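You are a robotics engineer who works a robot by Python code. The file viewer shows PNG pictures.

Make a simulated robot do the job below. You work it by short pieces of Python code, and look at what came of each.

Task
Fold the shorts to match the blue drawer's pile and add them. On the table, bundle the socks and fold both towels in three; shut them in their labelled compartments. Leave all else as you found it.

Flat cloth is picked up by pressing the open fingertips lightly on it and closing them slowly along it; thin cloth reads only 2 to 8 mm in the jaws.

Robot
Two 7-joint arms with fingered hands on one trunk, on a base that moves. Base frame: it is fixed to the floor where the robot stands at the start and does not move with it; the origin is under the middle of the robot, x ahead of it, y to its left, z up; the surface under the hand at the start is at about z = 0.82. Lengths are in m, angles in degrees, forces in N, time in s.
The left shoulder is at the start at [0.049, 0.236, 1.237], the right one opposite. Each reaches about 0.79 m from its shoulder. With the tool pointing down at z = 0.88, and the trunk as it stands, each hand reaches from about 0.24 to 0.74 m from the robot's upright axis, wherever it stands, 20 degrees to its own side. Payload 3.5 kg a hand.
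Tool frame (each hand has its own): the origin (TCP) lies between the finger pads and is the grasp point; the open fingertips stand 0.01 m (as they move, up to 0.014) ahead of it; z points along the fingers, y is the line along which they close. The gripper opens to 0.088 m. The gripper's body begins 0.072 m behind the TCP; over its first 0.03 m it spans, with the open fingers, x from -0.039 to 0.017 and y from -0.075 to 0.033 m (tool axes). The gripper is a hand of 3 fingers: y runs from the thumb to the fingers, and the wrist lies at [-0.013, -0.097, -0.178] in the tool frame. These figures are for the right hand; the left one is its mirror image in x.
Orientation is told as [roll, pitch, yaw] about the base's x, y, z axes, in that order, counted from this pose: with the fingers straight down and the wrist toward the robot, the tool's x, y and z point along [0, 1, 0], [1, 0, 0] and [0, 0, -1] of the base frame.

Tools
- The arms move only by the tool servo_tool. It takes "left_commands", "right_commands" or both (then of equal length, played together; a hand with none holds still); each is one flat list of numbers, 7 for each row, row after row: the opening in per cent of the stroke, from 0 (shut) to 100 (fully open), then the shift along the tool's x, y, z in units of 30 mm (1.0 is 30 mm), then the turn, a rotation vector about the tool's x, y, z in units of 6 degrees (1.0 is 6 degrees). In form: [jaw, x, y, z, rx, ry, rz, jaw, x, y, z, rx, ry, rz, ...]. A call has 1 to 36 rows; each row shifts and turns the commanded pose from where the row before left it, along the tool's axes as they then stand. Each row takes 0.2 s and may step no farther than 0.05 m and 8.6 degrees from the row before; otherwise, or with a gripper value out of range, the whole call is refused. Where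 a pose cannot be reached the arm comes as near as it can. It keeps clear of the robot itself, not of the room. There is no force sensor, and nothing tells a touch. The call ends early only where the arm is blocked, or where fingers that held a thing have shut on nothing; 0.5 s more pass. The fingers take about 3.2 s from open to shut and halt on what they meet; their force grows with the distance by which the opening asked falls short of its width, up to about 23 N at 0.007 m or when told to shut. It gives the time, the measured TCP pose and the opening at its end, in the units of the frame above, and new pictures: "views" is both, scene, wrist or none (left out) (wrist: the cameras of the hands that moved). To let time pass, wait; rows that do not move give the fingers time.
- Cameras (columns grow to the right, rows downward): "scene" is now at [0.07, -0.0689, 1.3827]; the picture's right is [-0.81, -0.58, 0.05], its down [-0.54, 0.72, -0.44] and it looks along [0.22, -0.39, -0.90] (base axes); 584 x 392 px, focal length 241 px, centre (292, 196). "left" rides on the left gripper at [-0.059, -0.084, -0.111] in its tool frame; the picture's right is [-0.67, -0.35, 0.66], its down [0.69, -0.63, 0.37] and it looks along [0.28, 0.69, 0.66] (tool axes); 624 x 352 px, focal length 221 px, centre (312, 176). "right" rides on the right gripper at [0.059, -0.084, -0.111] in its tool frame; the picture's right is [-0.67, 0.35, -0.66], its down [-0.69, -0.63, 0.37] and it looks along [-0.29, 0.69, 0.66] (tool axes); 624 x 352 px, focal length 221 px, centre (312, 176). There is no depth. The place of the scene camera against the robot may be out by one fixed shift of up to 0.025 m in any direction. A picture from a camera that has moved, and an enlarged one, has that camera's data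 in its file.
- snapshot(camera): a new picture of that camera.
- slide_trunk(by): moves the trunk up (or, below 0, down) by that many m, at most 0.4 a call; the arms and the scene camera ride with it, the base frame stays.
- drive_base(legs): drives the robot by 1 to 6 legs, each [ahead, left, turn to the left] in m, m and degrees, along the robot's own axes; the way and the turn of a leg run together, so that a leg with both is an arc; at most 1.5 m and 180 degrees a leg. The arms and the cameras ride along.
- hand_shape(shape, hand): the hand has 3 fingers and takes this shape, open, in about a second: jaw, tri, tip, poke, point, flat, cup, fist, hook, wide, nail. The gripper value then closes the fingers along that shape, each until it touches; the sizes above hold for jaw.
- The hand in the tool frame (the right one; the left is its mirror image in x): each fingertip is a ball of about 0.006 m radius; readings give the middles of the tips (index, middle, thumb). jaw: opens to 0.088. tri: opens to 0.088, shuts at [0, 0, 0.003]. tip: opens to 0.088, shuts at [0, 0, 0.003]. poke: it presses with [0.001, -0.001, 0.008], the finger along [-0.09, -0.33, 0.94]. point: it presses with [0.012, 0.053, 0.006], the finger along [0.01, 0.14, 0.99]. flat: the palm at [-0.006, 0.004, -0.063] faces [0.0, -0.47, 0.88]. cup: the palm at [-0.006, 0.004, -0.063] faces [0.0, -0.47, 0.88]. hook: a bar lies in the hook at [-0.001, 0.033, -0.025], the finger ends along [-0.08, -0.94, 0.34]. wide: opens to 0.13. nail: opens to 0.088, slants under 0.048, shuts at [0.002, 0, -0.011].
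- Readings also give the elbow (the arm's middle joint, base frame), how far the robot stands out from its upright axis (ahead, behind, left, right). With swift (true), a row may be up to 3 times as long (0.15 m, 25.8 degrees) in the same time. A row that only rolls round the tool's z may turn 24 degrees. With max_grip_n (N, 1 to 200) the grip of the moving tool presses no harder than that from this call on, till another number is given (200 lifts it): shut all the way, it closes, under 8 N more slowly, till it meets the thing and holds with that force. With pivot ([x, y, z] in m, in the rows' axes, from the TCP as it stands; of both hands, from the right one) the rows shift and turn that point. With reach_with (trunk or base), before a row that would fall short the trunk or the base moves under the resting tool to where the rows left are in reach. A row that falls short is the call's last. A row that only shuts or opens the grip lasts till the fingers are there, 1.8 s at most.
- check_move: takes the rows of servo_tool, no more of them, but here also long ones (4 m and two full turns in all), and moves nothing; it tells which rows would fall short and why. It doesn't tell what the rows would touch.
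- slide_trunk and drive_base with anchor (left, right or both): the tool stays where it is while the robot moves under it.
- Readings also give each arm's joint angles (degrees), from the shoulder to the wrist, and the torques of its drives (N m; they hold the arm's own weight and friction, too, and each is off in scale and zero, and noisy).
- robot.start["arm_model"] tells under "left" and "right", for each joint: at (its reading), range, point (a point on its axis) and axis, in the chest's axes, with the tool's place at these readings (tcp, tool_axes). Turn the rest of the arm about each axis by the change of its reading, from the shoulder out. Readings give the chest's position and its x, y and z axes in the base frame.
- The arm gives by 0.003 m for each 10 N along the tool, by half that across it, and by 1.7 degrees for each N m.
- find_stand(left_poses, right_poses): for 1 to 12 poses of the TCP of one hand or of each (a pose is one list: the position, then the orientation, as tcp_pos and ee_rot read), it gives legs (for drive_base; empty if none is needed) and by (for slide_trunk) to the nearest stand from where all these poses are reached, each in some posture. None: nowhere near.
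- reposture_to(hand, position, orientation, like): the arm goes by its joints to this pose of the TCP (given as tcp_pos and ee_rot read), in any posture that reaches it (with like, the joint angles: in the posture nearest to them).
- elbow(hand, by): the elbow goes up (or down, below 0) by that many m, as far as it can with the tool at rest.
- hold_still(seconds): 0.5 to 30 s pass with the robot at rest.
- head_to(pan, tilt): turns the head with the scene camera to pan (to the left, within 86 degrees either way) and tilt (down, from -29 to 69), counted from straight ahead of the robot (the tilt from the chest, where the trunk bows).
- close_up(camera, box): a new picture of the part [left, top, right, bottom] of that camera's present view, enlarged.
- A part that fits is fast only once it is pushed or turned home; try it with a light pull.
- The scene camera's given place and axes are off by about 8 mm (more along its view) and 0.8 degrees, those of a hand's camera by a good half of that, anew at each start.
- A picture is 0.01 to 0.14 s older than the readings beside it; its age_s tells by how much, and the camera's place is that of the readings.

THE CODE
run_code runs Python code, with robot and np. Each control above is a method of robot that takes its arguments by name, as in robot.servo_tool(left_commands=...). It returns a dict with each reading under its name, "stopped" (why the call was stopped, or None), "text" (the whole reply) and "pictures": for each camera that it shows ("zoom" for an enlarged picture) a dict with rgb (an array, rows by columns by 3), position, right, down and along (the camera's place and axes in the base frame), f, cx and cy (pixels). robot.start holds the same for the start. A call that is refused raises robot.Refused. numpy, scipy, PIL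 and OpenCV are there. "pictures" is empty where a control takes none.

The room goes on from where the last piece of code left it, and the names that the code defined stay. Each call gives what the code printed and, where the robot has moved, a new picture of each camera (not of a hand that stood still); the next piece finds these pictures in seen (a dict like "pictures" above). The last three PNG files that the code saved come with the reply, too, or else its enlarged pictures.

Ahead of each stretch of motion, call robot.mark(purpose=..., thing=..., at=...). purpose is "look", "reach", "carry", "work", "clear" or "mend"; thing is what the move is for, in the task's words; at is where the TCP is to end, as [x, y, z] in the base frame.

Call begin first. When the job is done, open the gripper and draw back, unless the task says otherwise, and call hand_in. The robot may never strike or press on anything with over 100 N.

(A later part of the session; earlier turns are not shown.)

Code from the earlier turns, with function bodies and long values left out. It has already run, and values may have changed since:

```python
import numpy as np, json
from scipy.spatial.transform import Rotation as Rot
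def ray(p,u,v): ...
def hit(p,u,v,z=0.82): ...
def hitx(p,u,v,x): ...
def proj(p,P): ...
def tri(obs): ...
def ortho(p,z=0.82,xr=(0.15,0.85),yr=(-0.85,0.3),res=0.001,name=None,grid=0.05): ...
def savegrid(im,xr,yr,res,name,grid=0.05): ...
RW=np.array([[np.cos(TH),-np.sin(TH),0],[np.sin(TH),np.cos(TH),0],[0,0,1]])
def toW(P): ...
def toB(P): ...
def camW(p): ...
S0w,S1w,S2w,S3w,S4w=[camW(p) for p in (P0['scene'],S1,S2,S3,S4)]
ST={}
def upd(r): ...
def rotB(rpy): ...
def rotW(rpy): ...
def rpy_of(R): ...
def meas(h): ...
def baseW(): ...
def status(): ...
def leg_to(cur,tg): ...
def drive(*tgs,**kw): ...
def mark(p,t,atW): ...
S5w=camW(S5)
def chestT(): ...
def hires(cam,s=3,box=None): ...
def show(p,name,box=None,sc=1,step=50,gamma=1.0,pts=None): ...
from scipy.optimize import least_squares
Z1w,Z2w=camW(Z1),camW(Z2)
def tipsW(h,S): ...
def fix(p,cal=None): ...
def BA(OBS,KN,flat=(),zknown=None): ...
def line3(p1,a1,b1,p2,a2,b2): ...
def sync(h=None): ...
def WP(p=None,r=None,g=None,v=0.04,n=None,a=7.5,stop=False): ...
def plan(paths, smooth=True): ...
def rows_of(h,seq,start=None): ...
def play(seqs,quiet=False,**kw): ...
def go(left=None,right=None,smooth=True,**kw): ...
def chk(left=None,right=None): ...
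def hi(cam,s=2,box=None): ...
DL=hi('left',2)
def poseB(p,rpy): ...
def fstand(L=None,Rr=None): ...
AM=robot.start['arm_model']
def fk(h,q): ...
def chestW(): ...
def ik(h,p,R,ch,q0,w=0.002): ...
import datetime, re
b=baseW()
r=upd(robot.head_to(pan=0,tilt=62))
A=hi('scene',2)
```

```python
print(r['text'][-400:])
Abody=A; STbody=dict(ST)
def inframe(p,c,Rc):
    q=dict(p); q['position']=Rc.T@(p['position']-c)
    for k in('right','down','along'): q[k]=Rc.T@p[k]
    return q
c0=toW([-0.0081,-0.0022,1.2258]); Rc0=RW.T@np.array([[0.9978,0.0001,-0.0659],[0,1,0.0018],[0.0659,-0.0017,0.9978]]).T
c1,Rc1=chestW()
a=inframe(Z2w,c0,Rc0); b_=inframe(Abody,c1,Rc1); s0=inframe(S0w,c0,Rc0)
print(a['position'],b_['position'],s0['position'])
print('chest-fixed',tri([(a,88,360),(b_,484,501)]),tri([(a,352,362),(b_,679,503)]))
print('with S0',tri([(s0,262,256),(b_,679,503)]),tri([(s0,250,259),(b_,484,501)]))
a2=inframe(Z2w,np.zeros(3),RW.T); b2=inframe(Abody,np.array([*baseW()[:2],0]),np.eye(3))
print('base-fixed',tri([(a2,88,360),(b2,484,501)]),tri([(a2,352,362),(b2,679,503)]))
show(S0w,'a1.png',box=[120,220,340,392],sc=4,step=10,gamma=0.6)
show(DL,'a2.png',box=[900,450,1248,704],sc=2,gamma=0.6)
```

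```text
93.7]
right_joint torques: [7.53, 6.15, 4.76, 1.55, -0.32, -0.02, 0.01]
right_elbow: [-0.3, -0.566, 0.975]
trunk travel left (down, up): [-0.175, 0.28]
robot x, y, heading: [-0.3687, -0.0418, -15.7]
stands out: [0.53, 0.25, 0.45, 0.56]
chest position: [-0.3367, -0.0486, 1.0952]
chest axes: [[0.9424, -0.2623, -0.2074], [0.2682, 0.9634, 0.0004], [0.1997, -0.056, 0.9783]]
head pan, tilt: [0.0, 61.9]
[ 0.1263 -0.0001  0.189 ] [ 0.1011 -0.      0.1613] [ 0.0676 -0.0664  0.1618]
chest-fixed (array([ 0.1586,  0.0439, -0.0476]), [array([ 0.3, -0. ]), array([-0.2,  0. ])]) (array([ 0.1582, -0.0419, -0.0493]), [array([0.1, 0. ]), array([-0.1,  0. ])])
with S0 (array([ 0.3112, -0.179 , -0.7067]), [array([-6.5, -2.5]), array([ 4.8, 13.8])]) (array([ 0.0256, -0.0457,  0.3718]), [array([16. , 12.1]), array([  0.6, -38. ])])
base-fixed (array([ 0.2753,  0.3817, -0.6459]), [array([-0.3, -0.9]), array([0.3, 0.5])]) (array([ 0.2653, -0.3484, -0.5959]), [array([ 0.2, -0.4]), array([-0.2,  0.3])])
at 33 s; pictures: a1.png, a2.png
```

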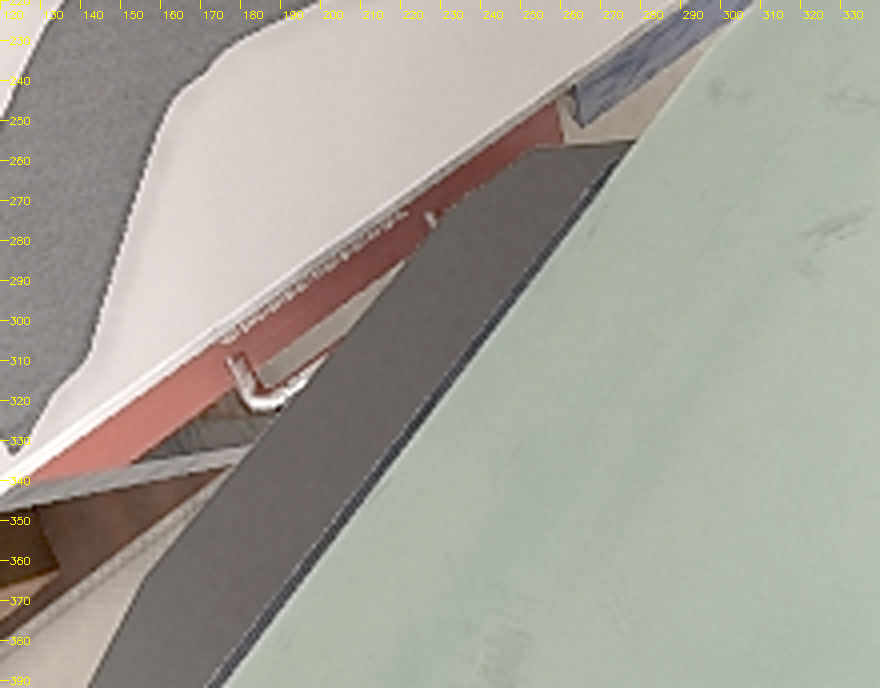

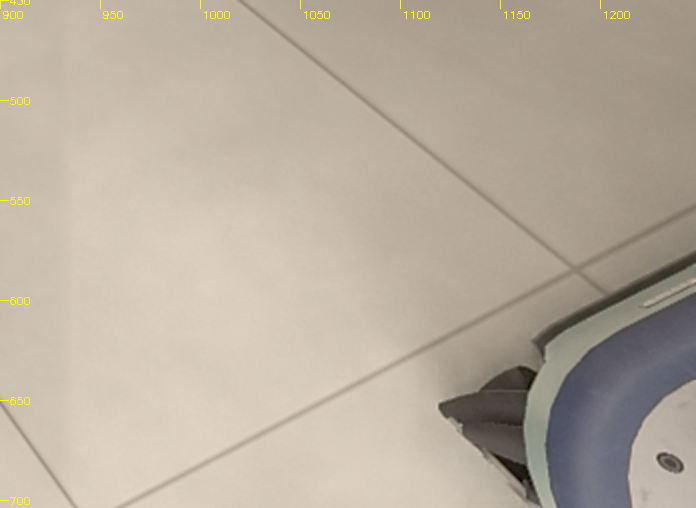

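```python
sync(); b=baseW()
def probe(h,seq):
    r=robot.check_move(**{h+'_commands':rows_of(h,seq)}); return r['text'].split('\n')[0]
for zz in(0.85,0.78,0.70):
  for rpy in([0,20,90],[0,0,90]):
    Rr=rotW(rpy)
    seq=[(np.array([b[0]+0.38,b[1]-0.1,zz]),Rr,0)]+[(np.array([b[0]+x,b[1]+0.0,zz]),Rr,0) for x in np.arange(0.30,0.01,-0.02)]
    print(zz,rpy,probe('right',seq)[:420])
```

```text
0.85 [0, 20, 90] right hand would fall short: row 8, 9, 10, 11, 12, 13, 14, 15, 16 (row 8: the arm would meet the robot's body; short by 0.011 m and 0.0 degrees; no clear posture reaches the last pose from here; it does with the base 0.1 m ahead and 0.0 to the left and the trunk moved by -0.15; with reach_with the robot looks for a place from which the rows are in reach)
0.85 [0, 0, 90] right hand would fall short: row 5, 6, 7, 8, 9, 10, 11, 12, 13, 14, 15, 16 (row 5: joint 4 at its end (1 is at the shoulder); short by 0.009 m and 0.0 degrees; no clear posture reaches the last pose from here; it does with the base 0.1 m ahead and 0.0 to the left and the trunk moved by -0.15; with reach_with the robot looks for a place from which the rows are in reach)
0.78 [0, 20, 90] right hand would fall short: row 9, 10, 11, 12, 13, 14, 15, 16 (row 9: the arm would meet the robot's body; short by 0.016 m and 0.0 degrees; no clear posture reaches the last pose from here; it does with the base 0.1 m ahead and 0.0 to the left and the trunk moved by -0.15; with reach_with the robot looks for a place from which the rows are in reach)
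0.78 [0, 0, 90] right hand would fall short: row 8, 9, 10, 11, 12, 13, 14, 15, 16 (row 8: the arm would meet the robot's body; short by 0.015 m and 0.0 degrees; no clear posture reaches the last pose from here; it does with the base 0.1 m ahead and 0.0 to the left and the trunk moved by -0.15; with reach_with the robot looks for a place from which the rows are in reach)
0.7 [0, 20, 90] right hand would fall short: row 9, 10, 11, 12, 13, 14, 15, 16 (row 9: the arm would meet the robot's body; short by 0.014 m and 0.0 degrees; no clear posture reaches the last pose from here; it does with the base -0.2 m ahead and 0.0 to the left; with reach_with the robot looks for a place from which the rows are in reach)
0.7 [0, 0, 90] right hand would fall short: row 9, 10, 11, 12, 13, 14, 15, 16 (row 9: the arm would meet the robot's body; short by 0.004 m and 0.0 degrees; no clear posture reaches the last pose from here; it does with the base -0.2 m ahead and 0.0 to the left; with reach_with the robot looks for a place from which the rows are in reach)
at 35 s; pictures: scene
```

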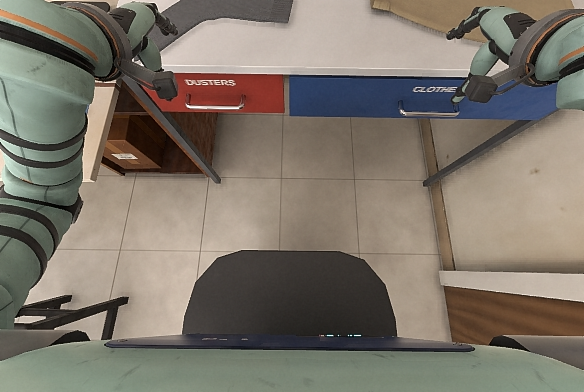

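```python
def Rz(a): return Rot.from_euler('z',a,degrees=True).as_matrix()
def Ry(a): return Rot.from_euler('y',a,degrees=True).as_matrix()
def Rx(a): return Rot.from_euler('x',a,degrees=True).as_matrix()
for zz in(0.83,0.77,0.71,0.65):
  for nm,Rr in(('a',Ry(35)@rotW([0,0,90])),('b',Ry(55)@rotW([0,0,90])),('c',rotW([0,-35,140]))):
    xs=np.arange(0.26,-0.03,-0.01)
    seq=[(np.array([b[0]+0.34,b[1]-0.1,zz]),Rr,0)]+[(np.array([b[0]+x,b[1]+0.0,zz]),Rr,0) for x in xs]
    s=probe('right',seq); m=re.search(r'\(row (\d+): ([^;]*); short by ([\d.]+) m and ([\d.]+)',s)
    print(zz,nm,(round(xs[int(m.group(1))-2]+float(m.group(3)),3),m.group(1),m.group(2),m.group(4)) if m else s[:100])
```

```text
0.83 a (np.float64(0.115), '17', 'joint 4 at its end (1 is at the shoulder)', '0.0')
0.83 b (np.float64(0.051), '24', "the arm would meet the robot's body", '0.0')
0.83 c (np.float64(-0.026), '1', 'joint 5 at its end (1 is at the shoulder)', '3.0')
0.77 a (np.float64(0.085), '20', "the arm would meet the robot's body", '0.0')
0.77 b (np.float64(0.027), '26', "the arm would meet the robot's body", '0.0')
0.77 c (np.float64(0.072), '22', "the arm would meet the robot's body", '0.0')
0.71 a (np.float64(0.146), '14', "the arm would meet the robot's body", '0.0')
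0.71 b (np.float64(0.154), '13', "the arm would meet the robot's body", '0.0')
0.71 c (np.float64(0.139), '15', "the arm would meet the robot's body", '0.0')
0.65 a (np.float64(0.17), '12', "the arm would meet the robot's body", '0.0')
0.65 b (np.float64(0.17), '12', "the arm would meet the robot's body", '0.0')
0.65 c (np.float64(0.206), '8', "the arm would meet the robot's body", '0.0')
at 38 s; pictures: scene
```

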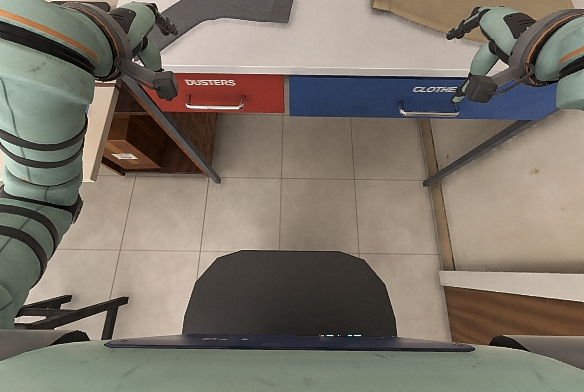

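```python
sync()
mark('reach','shorts',[0.27,-0.40,0.94])
r=go(right=[WP([0.27,-0.40,0.94],[0,-5,0],70)],left=[WP([0.27,0.0,0.94],[0,-5,0],70)])
r=upd(robot.slide_trunk(by=-0.09,anchor='both')); status()
r=upd(robot.head_to(pan=-15,tilt=22))
c,Rc=chestW(); b=baseW(); print('chest rel',c-[b[0],b[1],0],'pitch',np.degrees(np.arcsin(Rc[0,2])),'bulge',c+Rc@[0.158,0,-0.048]-[b[0],b[1],0])
sync()
for dx in np.arange(0.76,0.87,0.01):
    s=probe('right',[(np.array([b[0]+dx,b[1]-0.27,0.825]),rotW([0,0,0]),50)]); print(round(dx,2),s[:130])
for zz in(0.89,0.83,0.77,0.71,0.65):
  for nm,Rr in(('a',Ry(35)@rotW([0,0,90])),('b',Ry(55)@rotW([0,0,90]))):
    xs=np.arange(0.30,0.0,-0.01)
    seq=[(np.array([b[0]+0.38,b[1]-0.1,zz]),Rr,0)]+[(np.array([b[0]+x,b[1]+0.0,zz]),Rr,0) for x in xs]
    s=probe('right',seq); m=re.search(r'\(row (\d+): ([^;]*); short by ([\d.]+) m and ([\d.]+)',s)
    print(zz,nm,(round(xs[int(m.group(1))-2]+float(m.group(3)),3),m.group(1),m.group(2),m.group(4)) if m else s[:100])
```

```text
left n 4 at [ 0.27   -0.0003  0.94  ] [-0.2 -5.1  0. ] err [-0.  -0.3  0. ] grip 0.064 elbow [-0.007   0.1786  0.94  ] q [61.6, 27.7, -19.5, 100.8, 64.3, -122.9, 80.1]
right n 4 at [ 0.2707 -0.3998  0.9393] [ 0.1 -5.2  0.1] err [ 0.7  0.2 -0.7] grip 0.0636 elbow [-0.0518 -0.5654  0.981 ] q [55.8, 51.8, -19.4, 102.3, 74.2, -103.5, 68.9]
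t 42.1 stopped None baseW [-0.3441 -0.1388 -0.2   ] chestW [-0.2657 -0.137   0.9901] trunk [-0.085, 0.37] out [0.68, 0.25, 0.39, 0.53]
left [ 0.2705 -0.0001  0.9406] [-0.2 -5.2 -0. ] grip 0.0636 elbow [0.0676 0.1827 0.896 ] q [82.0, 35.0, -16.1, 108.0, 99.3, -155.6, 109.2]
right [ 0.2702 -0.4002  0.94  ] [ 0.1 -4.7  0.1] grip 0.0636 elbow [ 0.0004 -0.5852  0.941 ] q [74.5, 63.7, -16.3, 109.0, 97.9, -121.6, 83.7]
chest rel [0.0788 0.0018 0.9901] pitch 20.842156175968558 bulge [0.2094 0.0017 0.889 ]
0.76 every row is in reach
0.77 every row is in reach
0.78 every row is in reach
0.79 every row is in reach
0.8 every row is in reach
0.81 every row is in reach
0.82 every row is in reach
0.83 right hand would fall short: row 1 (row 1: the arm is stretched; short by 0.007 m and 0.0 degrees; the last pose is in reach with 
0.84 right hand would fall short: row 1 (row 1: the arm is stretched; short by 0.018 m and 0.0 degrees; the last pose is in reach with 
0.85 right hand would fall short: row 1 (row 1: the arm is stretched; short by 0.029 m and 1.0 degrees; no clear posture reaches the la
0.86 right hand would fall short: row 1 (row 1: the arm is stretched; short by 0.039 m and 1.0 degrees; no clear posture reaches the la
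0.89 a (np.float64(0.208), '12', 'joint 4 at its end (1 is at the shoulder)', '0.0')
0.89 b (np.float64(0.047), '1', 'joint 5 at its end (1 is at the shoulder)', '13.0')
0.83 a (np.float64(0.208), '12', 'joint 4 at its end (1 is at the shoulder)', '0.0')
0.83 b (np.float64(0.155), '17', 'joint 4 at its end (1 is at the shoulder)', '0.0')
0.77 a (np.float64(0.189), '14', 'joint 4 at its end (1 is at the shoulder)', '0.0')
0.77 b (np.float64(0.116), '21', 'joint 4 at its end (1 is at the shoulder)', '0.0')
0.71 a (np.float64(0.145), '18', 'joint 4 at its end (1 is at the shoulder)', '0.0')
0.71 b (np.float64(0.07), '26', "the arm would meet the robot's body", '0.0')
0.65 a (np.float64(0.17), '16', "the arm would meet the robot's body", '0.0')
0.65 b (np.float64(0.167), '16', "the arm would meet the robot's body", '0.0')
at 44 s; pictures: scene, right, left
```

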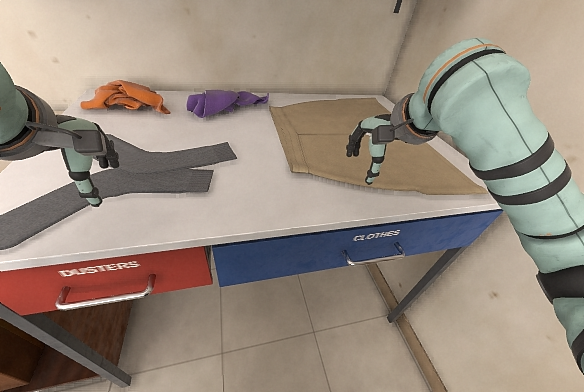

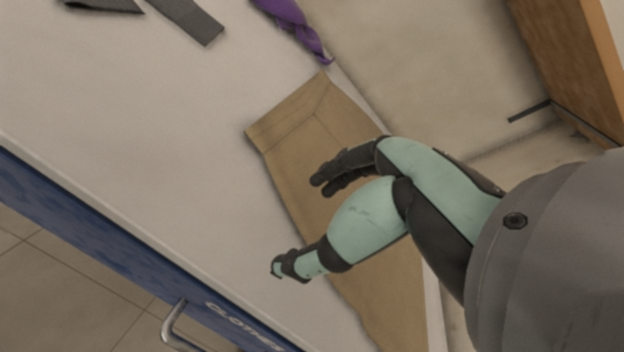

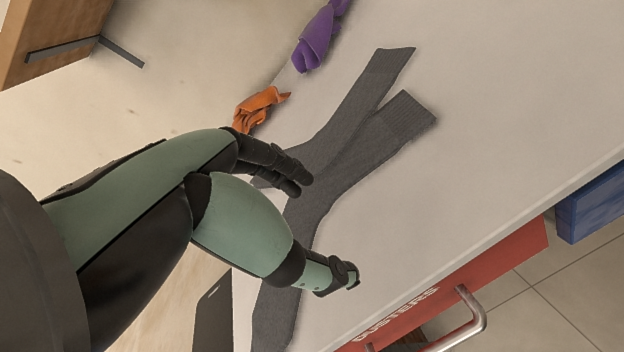

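```python
print(ST['right_fingertips'],ST['left_fingertips'])
A=hi('scene',4,[240,80,420,210]); B=hi('right',3,[180,40,420,260]); 
show(A,'a1.png'); show(B,'a2.png')
S5w['cam']='scene';S5w['hd']=-0.2
show(S5w,'a3.png',box=[60,0,500,60],sc=3,step=20)
print(tri([(fix(S5w),462,11),(fix(S2w),432,52)]),tri([(fix(S5w),80,17),(fix(S1w),250,47)]))
```

```text
[[0.0048, 0.0371, 0.0043], [-0.0094, 0.0371, 0.0032], [0.0002, -0.0373, 0.0027]] [[-0.0052, 0.0366, 0.0033], [0.0086, 0.0372, 0.0026], [-0.0002, -0.0382, 0.0038]]
(array([ 0.6811, -0.8946,  1.2356]), [array([-0.3,  0.6]), array([ 0.3, -0.6])]) (array([0.6489, 0.2672, 1.2452]), [array([-0.6,  0.2]), array([ 0.7, -0.2])])
at 44 s; pictures: a1.png, a2.png, a3.png
```

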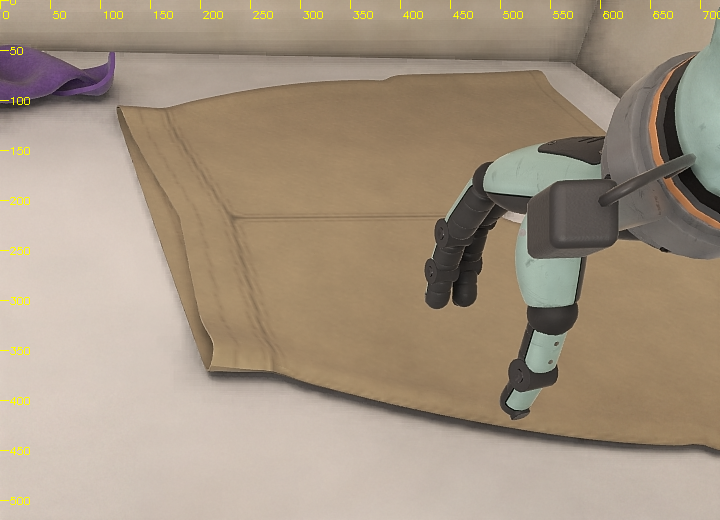

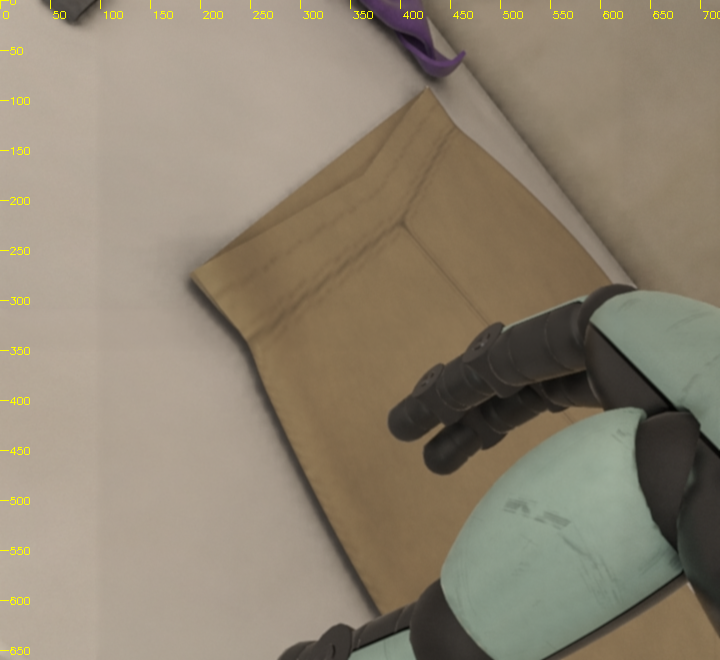

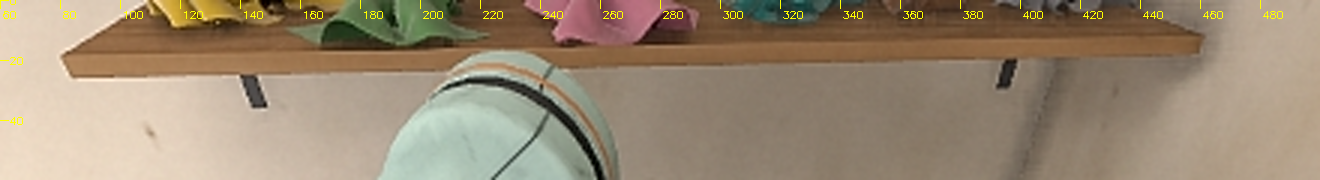

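```python
sync()
mark('reach','shorts',[0.421,-0.345,0.831])
r=go(right=[WP([0.41,-0.347,0.875],[0,-4,0],52),WP([0.421,-0.345,0.845],v=0.02),WP([0.421,-0.345,0.831],v=0.007)])
def tq(h): print(h,'tips',ST[h+'_fingertips'],'tq',ST[h+'_joint torques'],'tipsW z',[round(t[2],4) for t in tipsW(h,ST)])
tq('right')
A=hi('scene',6,[255,120,352,185]); B=hi('right',3,[180,100,420,320]); 
show(A,'a1.png',sc=1.5); show(B,'a2.png')
```

```text
right n 9 at [ 0.4209 -0.3455  0.832 ] [-0.  -4.1 -0.3] err [-0.1 -0.5  1. ] grip 0.0449 elbow [ 0.064  -0.4741  0.905 ] q [82.6, 39.7, -26.8, 69.5, 64.2, -93.0, 56.7]
right tips [[0.0052, 0.0285, 0.0036], [-0.0095, 0.0295, 0.0033], [-0.0002, -0.0294, 0.0023]] tq [15.6, 5.47, 4.71, 3.29, -0.05, 0.09, 0.0] tipsW z [np.float64(0.8304), np.float64(0.8308), np.float64(0.8276)]
at 46 s; pictures: scene, right, a1.png, a2.png
```

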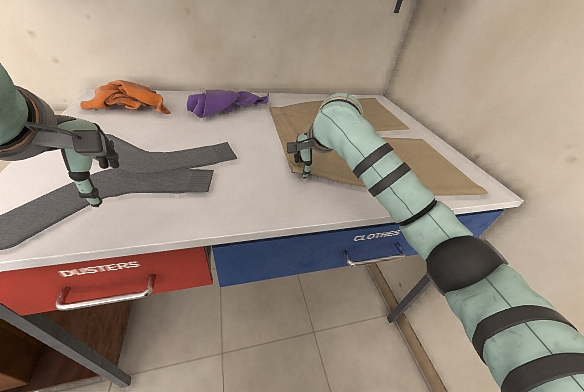

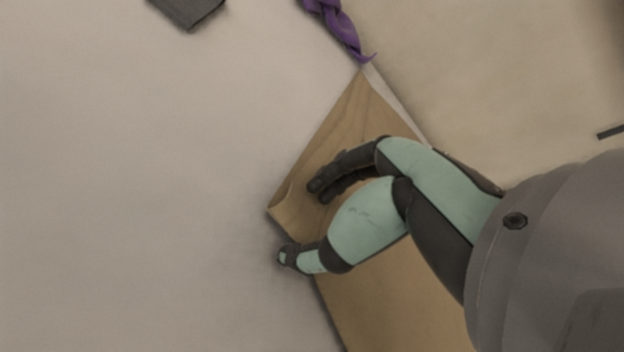

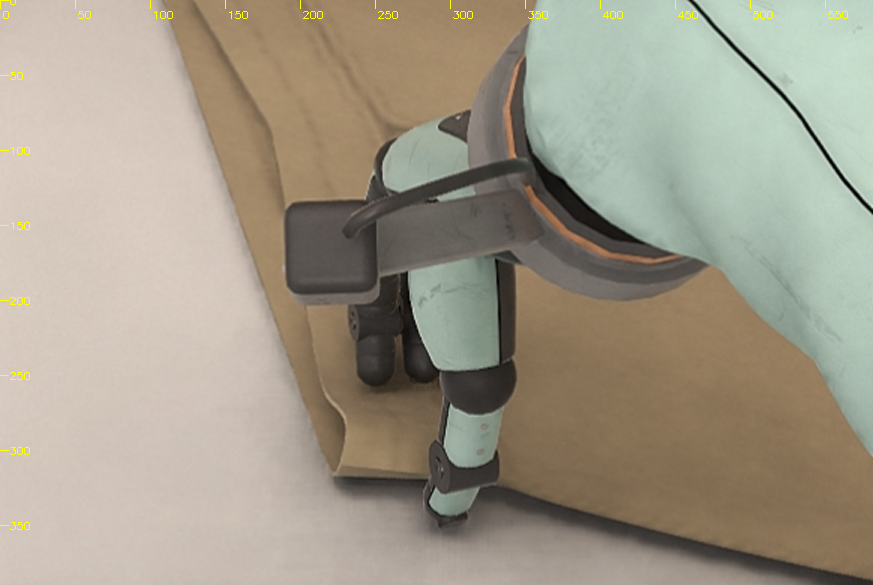

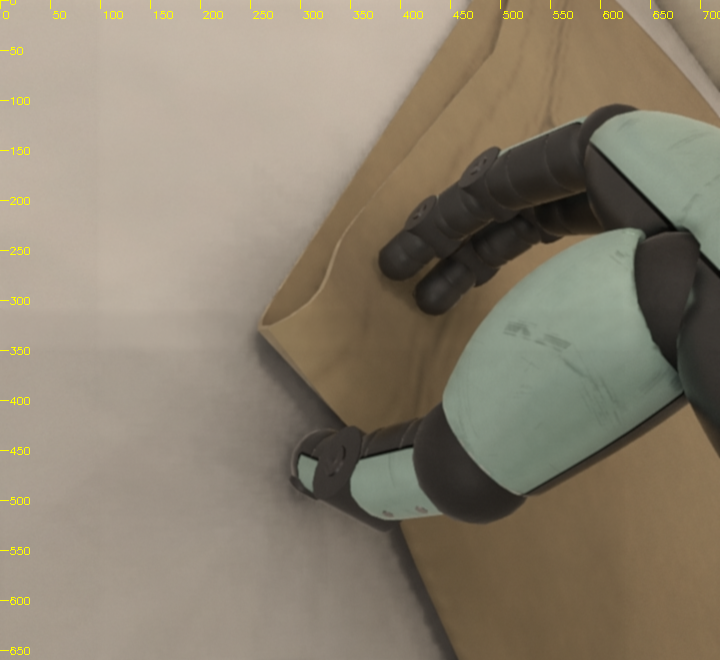

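```python
r=go(right=[WP([0.421,-0.345,0.829],n=1)]); tq('right')
```

```text
right n 1 at [ 0.4209 -0.3453  0.8316] [-0.  -4.1 -0.3] err [-0.1 -0.3  2.6] grip 0.0449 elbow [ 0.0638 -0.4732  0.905 ] q [82.6, 39.6, -26.8, 69.3, 64.2, -92.9, 56.7]
right tips [[0.0052, 0.0285, 0.0036], [-0.0095, 0.0295, 0.0033], [-0.0002, -0.0294, 0.0023]] tq [15.57, 4.01, 4.3, 2.65, -0.02, 0.15, -0.02] tipsW z [np.float64(0.83), np.float64(0.8304), np.float64(0.8272)]
at 47 s; pictures: scene
```

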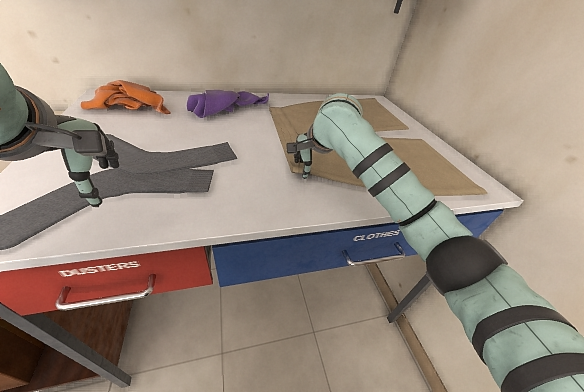

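```python
mark('work','shorts',[0.442,-0.345,0.84])
r=go(right=[WP([0.440,-0.345,0.8295],[0,-2,0],g=0,n=11,stop=True),WP(n=3,stop=True)],smooth=False); tq('right')
B0=hi('right',3,[180,100,420,320])
r=go(right=[WP([0.435,-0.342,0.845],n=2)]); tq('right')
A=hi('scene',6,[255,120,352,185]); B=hi('right',3,[180,100,420,320]); 
show(B0,'a0.png');show(A,'a1.png',sc=1.5); show(B,'a2.png')
```

```text
right n 14 at [ 0.4394 -0.3457  0.8315] [-0.1 -2.2 -0.2] err [-0.6 -0.7  2. ] grip 0.0055 elbow [ 0.0752 -0.4544  0.921 ] q [87.1, 37.0, -27.3, 59.0, 64.0, -90.3, 51.4]
right tips [[0.0093, 0.0075, 0.0016], [-0.0099, 0.0052, 0.0013], [0.0022, -0.0035, -0.0004]] tq [15.14, 4.74, 3.51, 3.62, 0.02, 0.13, 0.01] tipsW z [np.float64(0.8302), np.float64(0.8304), np.float64(0.8318)]
right n 2 at [ 0.4344 -0.3423  0.8462] [-0.1 -2.1 -0.3] err [-0.6 -0.3  1.2] grip 0.0053 elbow [ 0.0754 -0.4554  0.925 ] q [87.7, 37.4, -26.8, 61.1, 65.4, -93.6, 53.4]
right tips [[0.0093, 0.0075, 0.0016], [-0.0097, 0.0048, 0.001], [0.0027, -0.0025, 0.0003]] tq [17.53, 3.73, 4.27, 3.51, 0.06, 0.31, -0.05] tipsW z [np.float64(0.8449), np.float64(0.8454), np.float64(0.8458)]
at 51 s; pictures: scene, right, a0.png, a1.png, a2.png
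```

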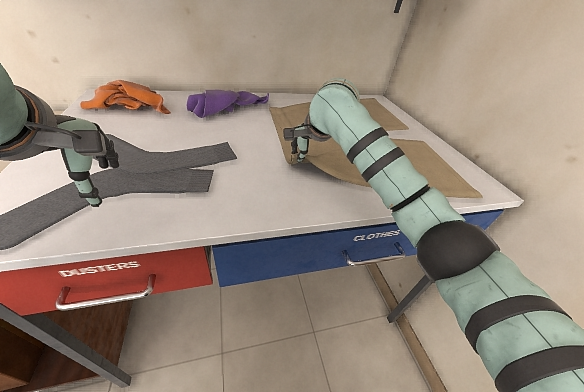

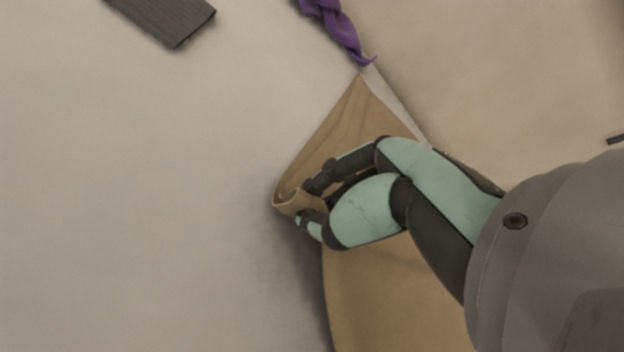

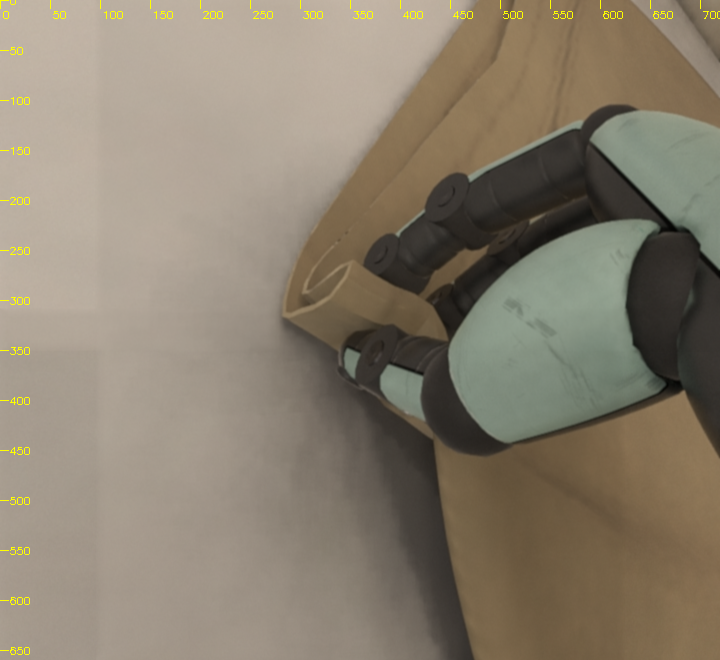

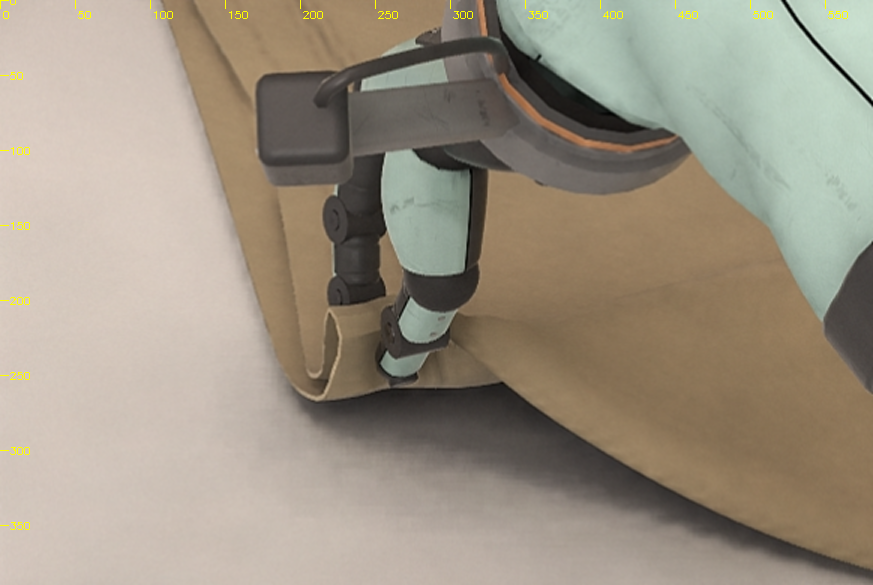

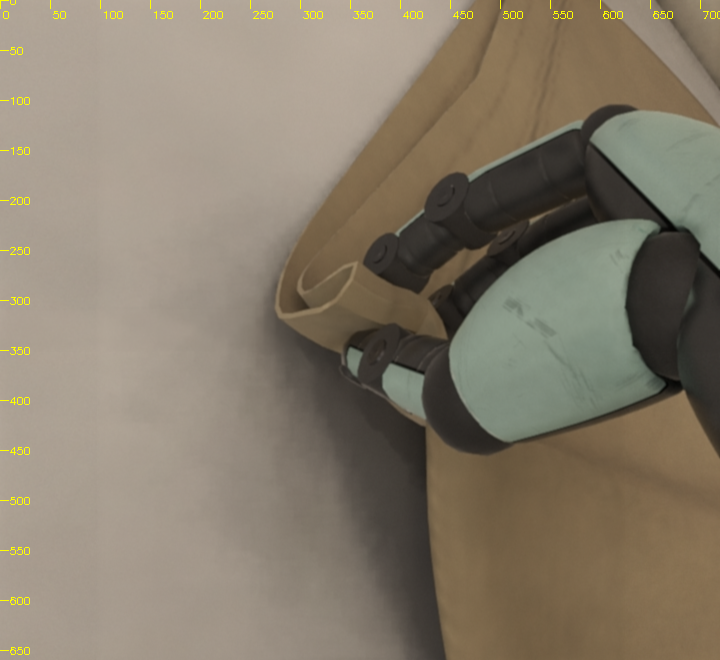

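```python
mark('work','shorts',[0.372,-0.24,0.836])
r=go(right=[WP([0.385,-0.255,0.842],[0,-8,0],v=0.018),WP([0.372,-0.24,0.836],v=0.01)]); tq('right')
def tab(name='a1.png',s=3,box=None,xr=(0.15,1.0),yr=(-0.92,0.32),res=0.001,z=0.823,raw=None):
    p=fix(hi('scene',s,box)); ortho(p,z=z,xr=xr,yr=yr,res=res,name=name)
    if raw: show(p,raw)
    return p
T=tab(box=[130,70,540,250],raw='a2.png')
```

```text
right n 9 at [ 0.3721 -0.2403  0.8369] [-0.2 -8.1 -0. ] err [ 0.1 -0.3  0.9] grip 0.0053 elbow [ 0.0658 -0.4394  0.88  ] q [80.9, 32.1, -30.7, 85.5, 59.1, -105.6, 77.0]
right tips [[0.0093, 0.0075, 0.0016], [-0.0097, 0.0048, 0.001], [0.0027, -0.0025, 0.0003]] tq [15.37, 2.56, 4.76, 3.22, -0.04, 0.19, 0.06] tipsW z [np.float64(0.8363), np.float64(0.8366), np.float64(0.8362)]
at 53 s; pictures: scene, right, a1.png, a2.png
```

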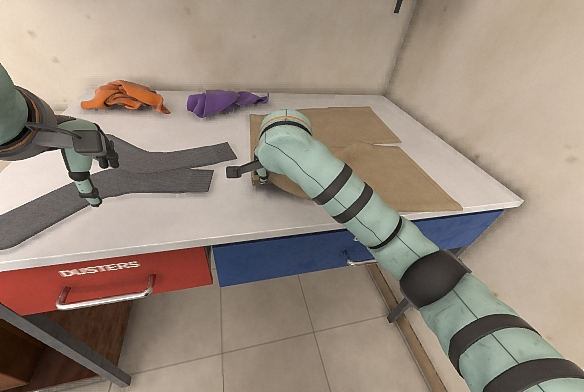

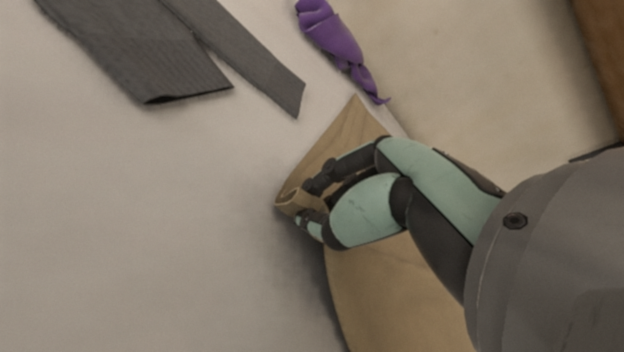

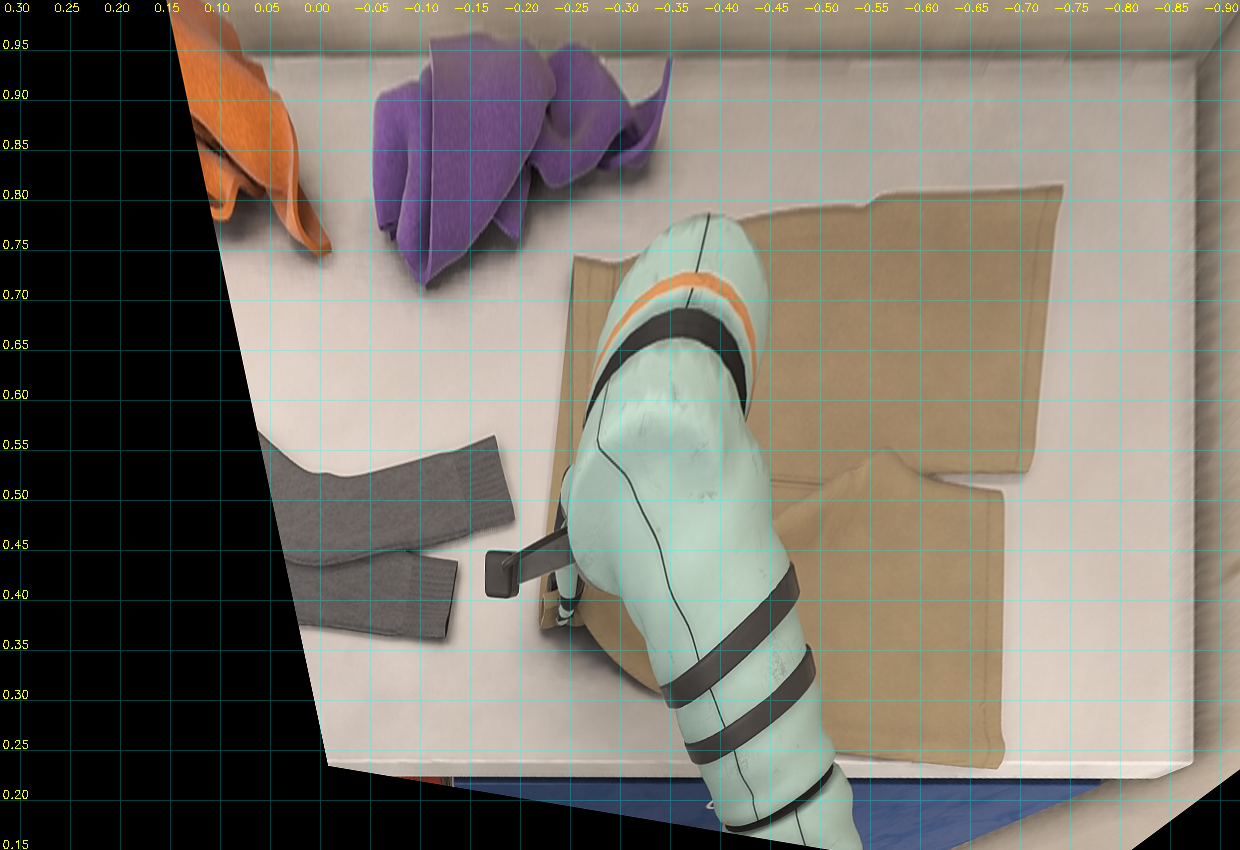

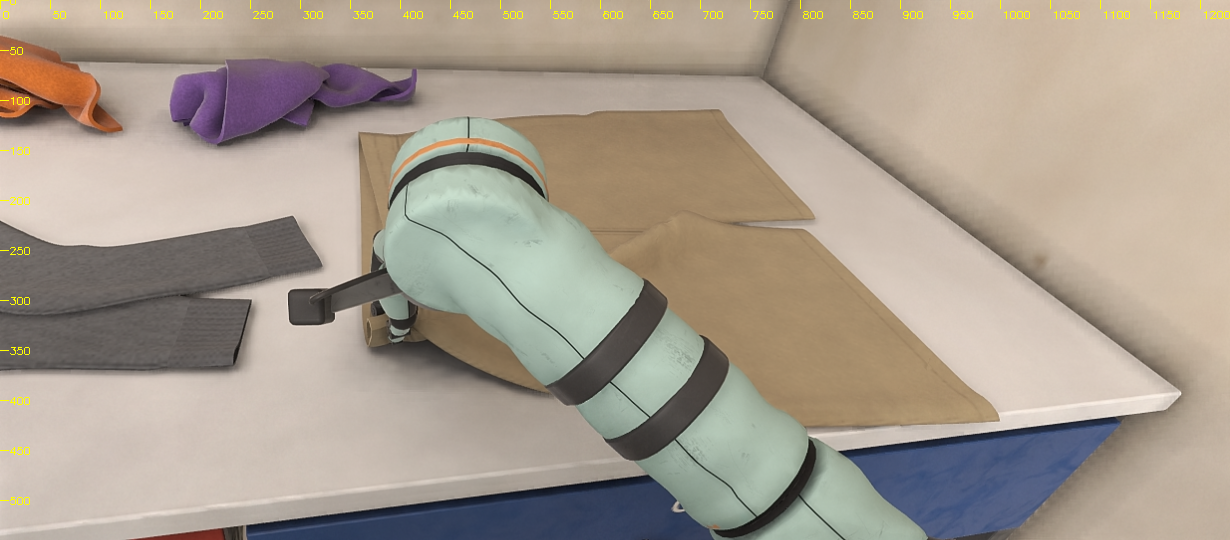

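```python
mark('clear','shorts',[0.36,-0.56,0.94])
r=go(right=[WP([0.350,-0.24,0.838],g=55,n=8,stop=True),WP([0.35,-0.245,0.875],v=0.02),WP([0.34,-0.40,0.93],[0,-5,-5]),WP([0.30,-0.56,0.94],[0,-5,-12])])
T=tab(box=[130,70,540,250],raw='a2.png')
```

```text
right n 20 at [ 0.2982 -0.5592  0.9405] [ -0.2  -5.2 -12. ] err [-1.8  0.8  0.5] grip 0.0473 elbow [-0.0279 -0.6065  0.924 ] q [65.0, 65.5, 1.2, 92.3, 88.3, -118.4, 64.9]
at 58 s; pictures: scene, right, a1.png, a2.png
```

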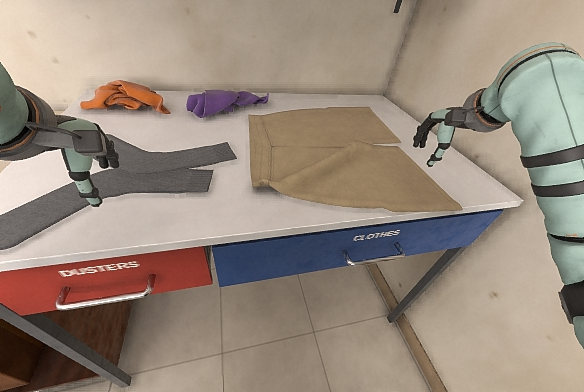

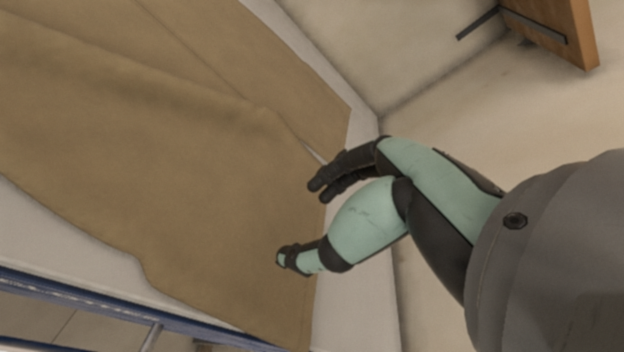

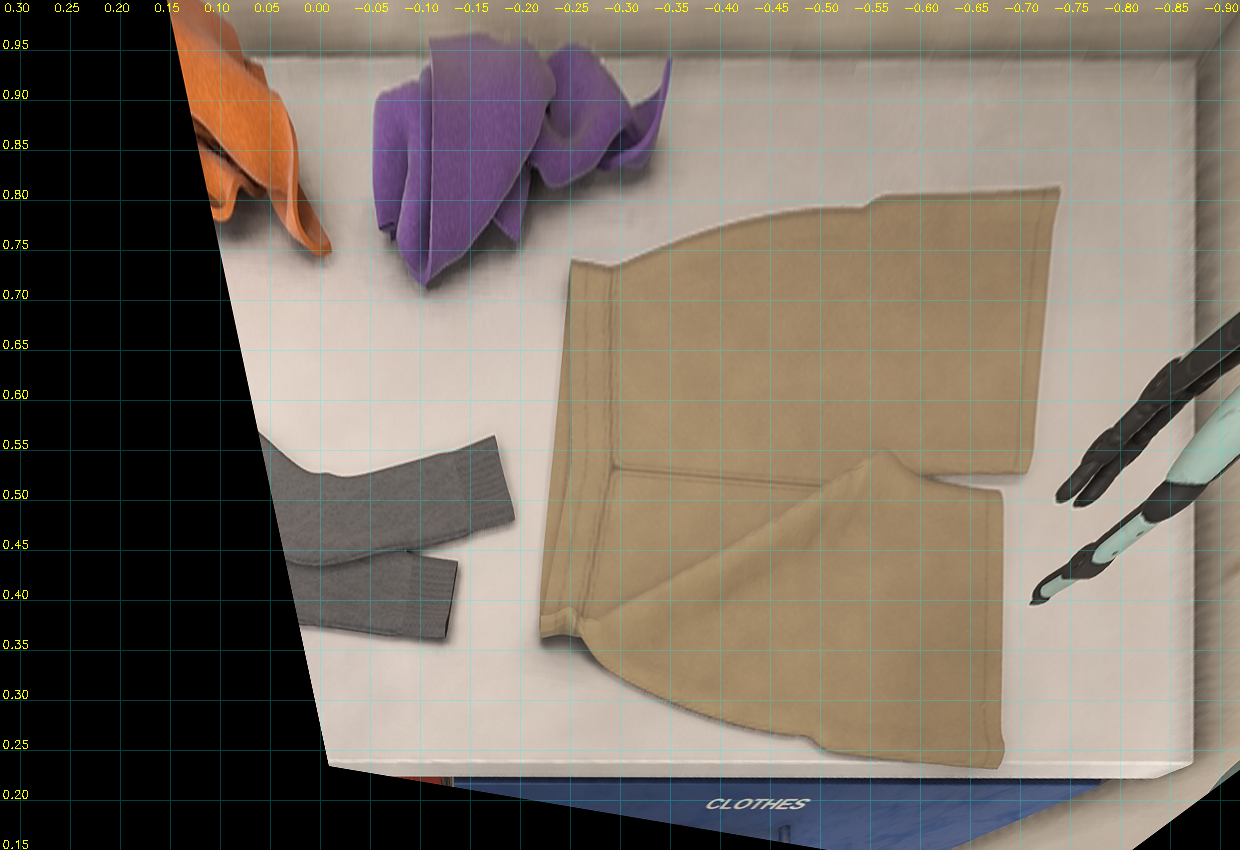

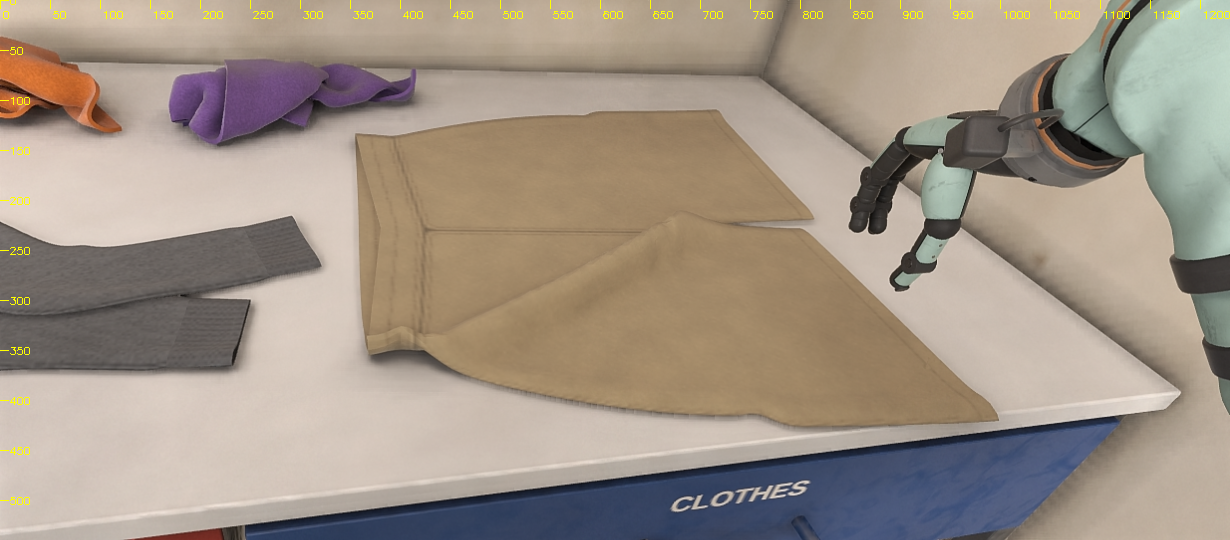

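```python
sync()
mark('work','shorts',[0.335,-0.628,0.831])
r=go(right=[WP([0.36,-0.612,0.865],[0,0,-12],55),WP([0.362,-0.615,0.831],v=0.012,stop=True),WP([0.333,-0.630,0.831],v=0.006,stop=True)]); tq('right')
T=tab(box=[130,70,540,250],raw='a2.png')
```

```text
right n 12 at [ 0.3329 -0.6298  0.8317] [  0.1  -0.2 -12.3] err [-0.1  0.2  0.7] grip 0.0483 elbow [-0.0287 -0.5964  0.891 ] q [60.3, 60.4, 1.4, 72.0, 75.7, -98.4, 40.6]
right tips [[0.0048, 0.0301, 0.0034], [-0.009, 0.03, 0.0036], [0.0008, -0.0315, 0.0024]] tq [10.13, 8.98, 3.23, 2.33, -0.02, -0.26, -0.06] tipsW z [np.float64(0.8284), np.float64(0.8282), np.float64(0.8292)]
at 61 s; pictures: scene, right, a1.png, a2.png
```

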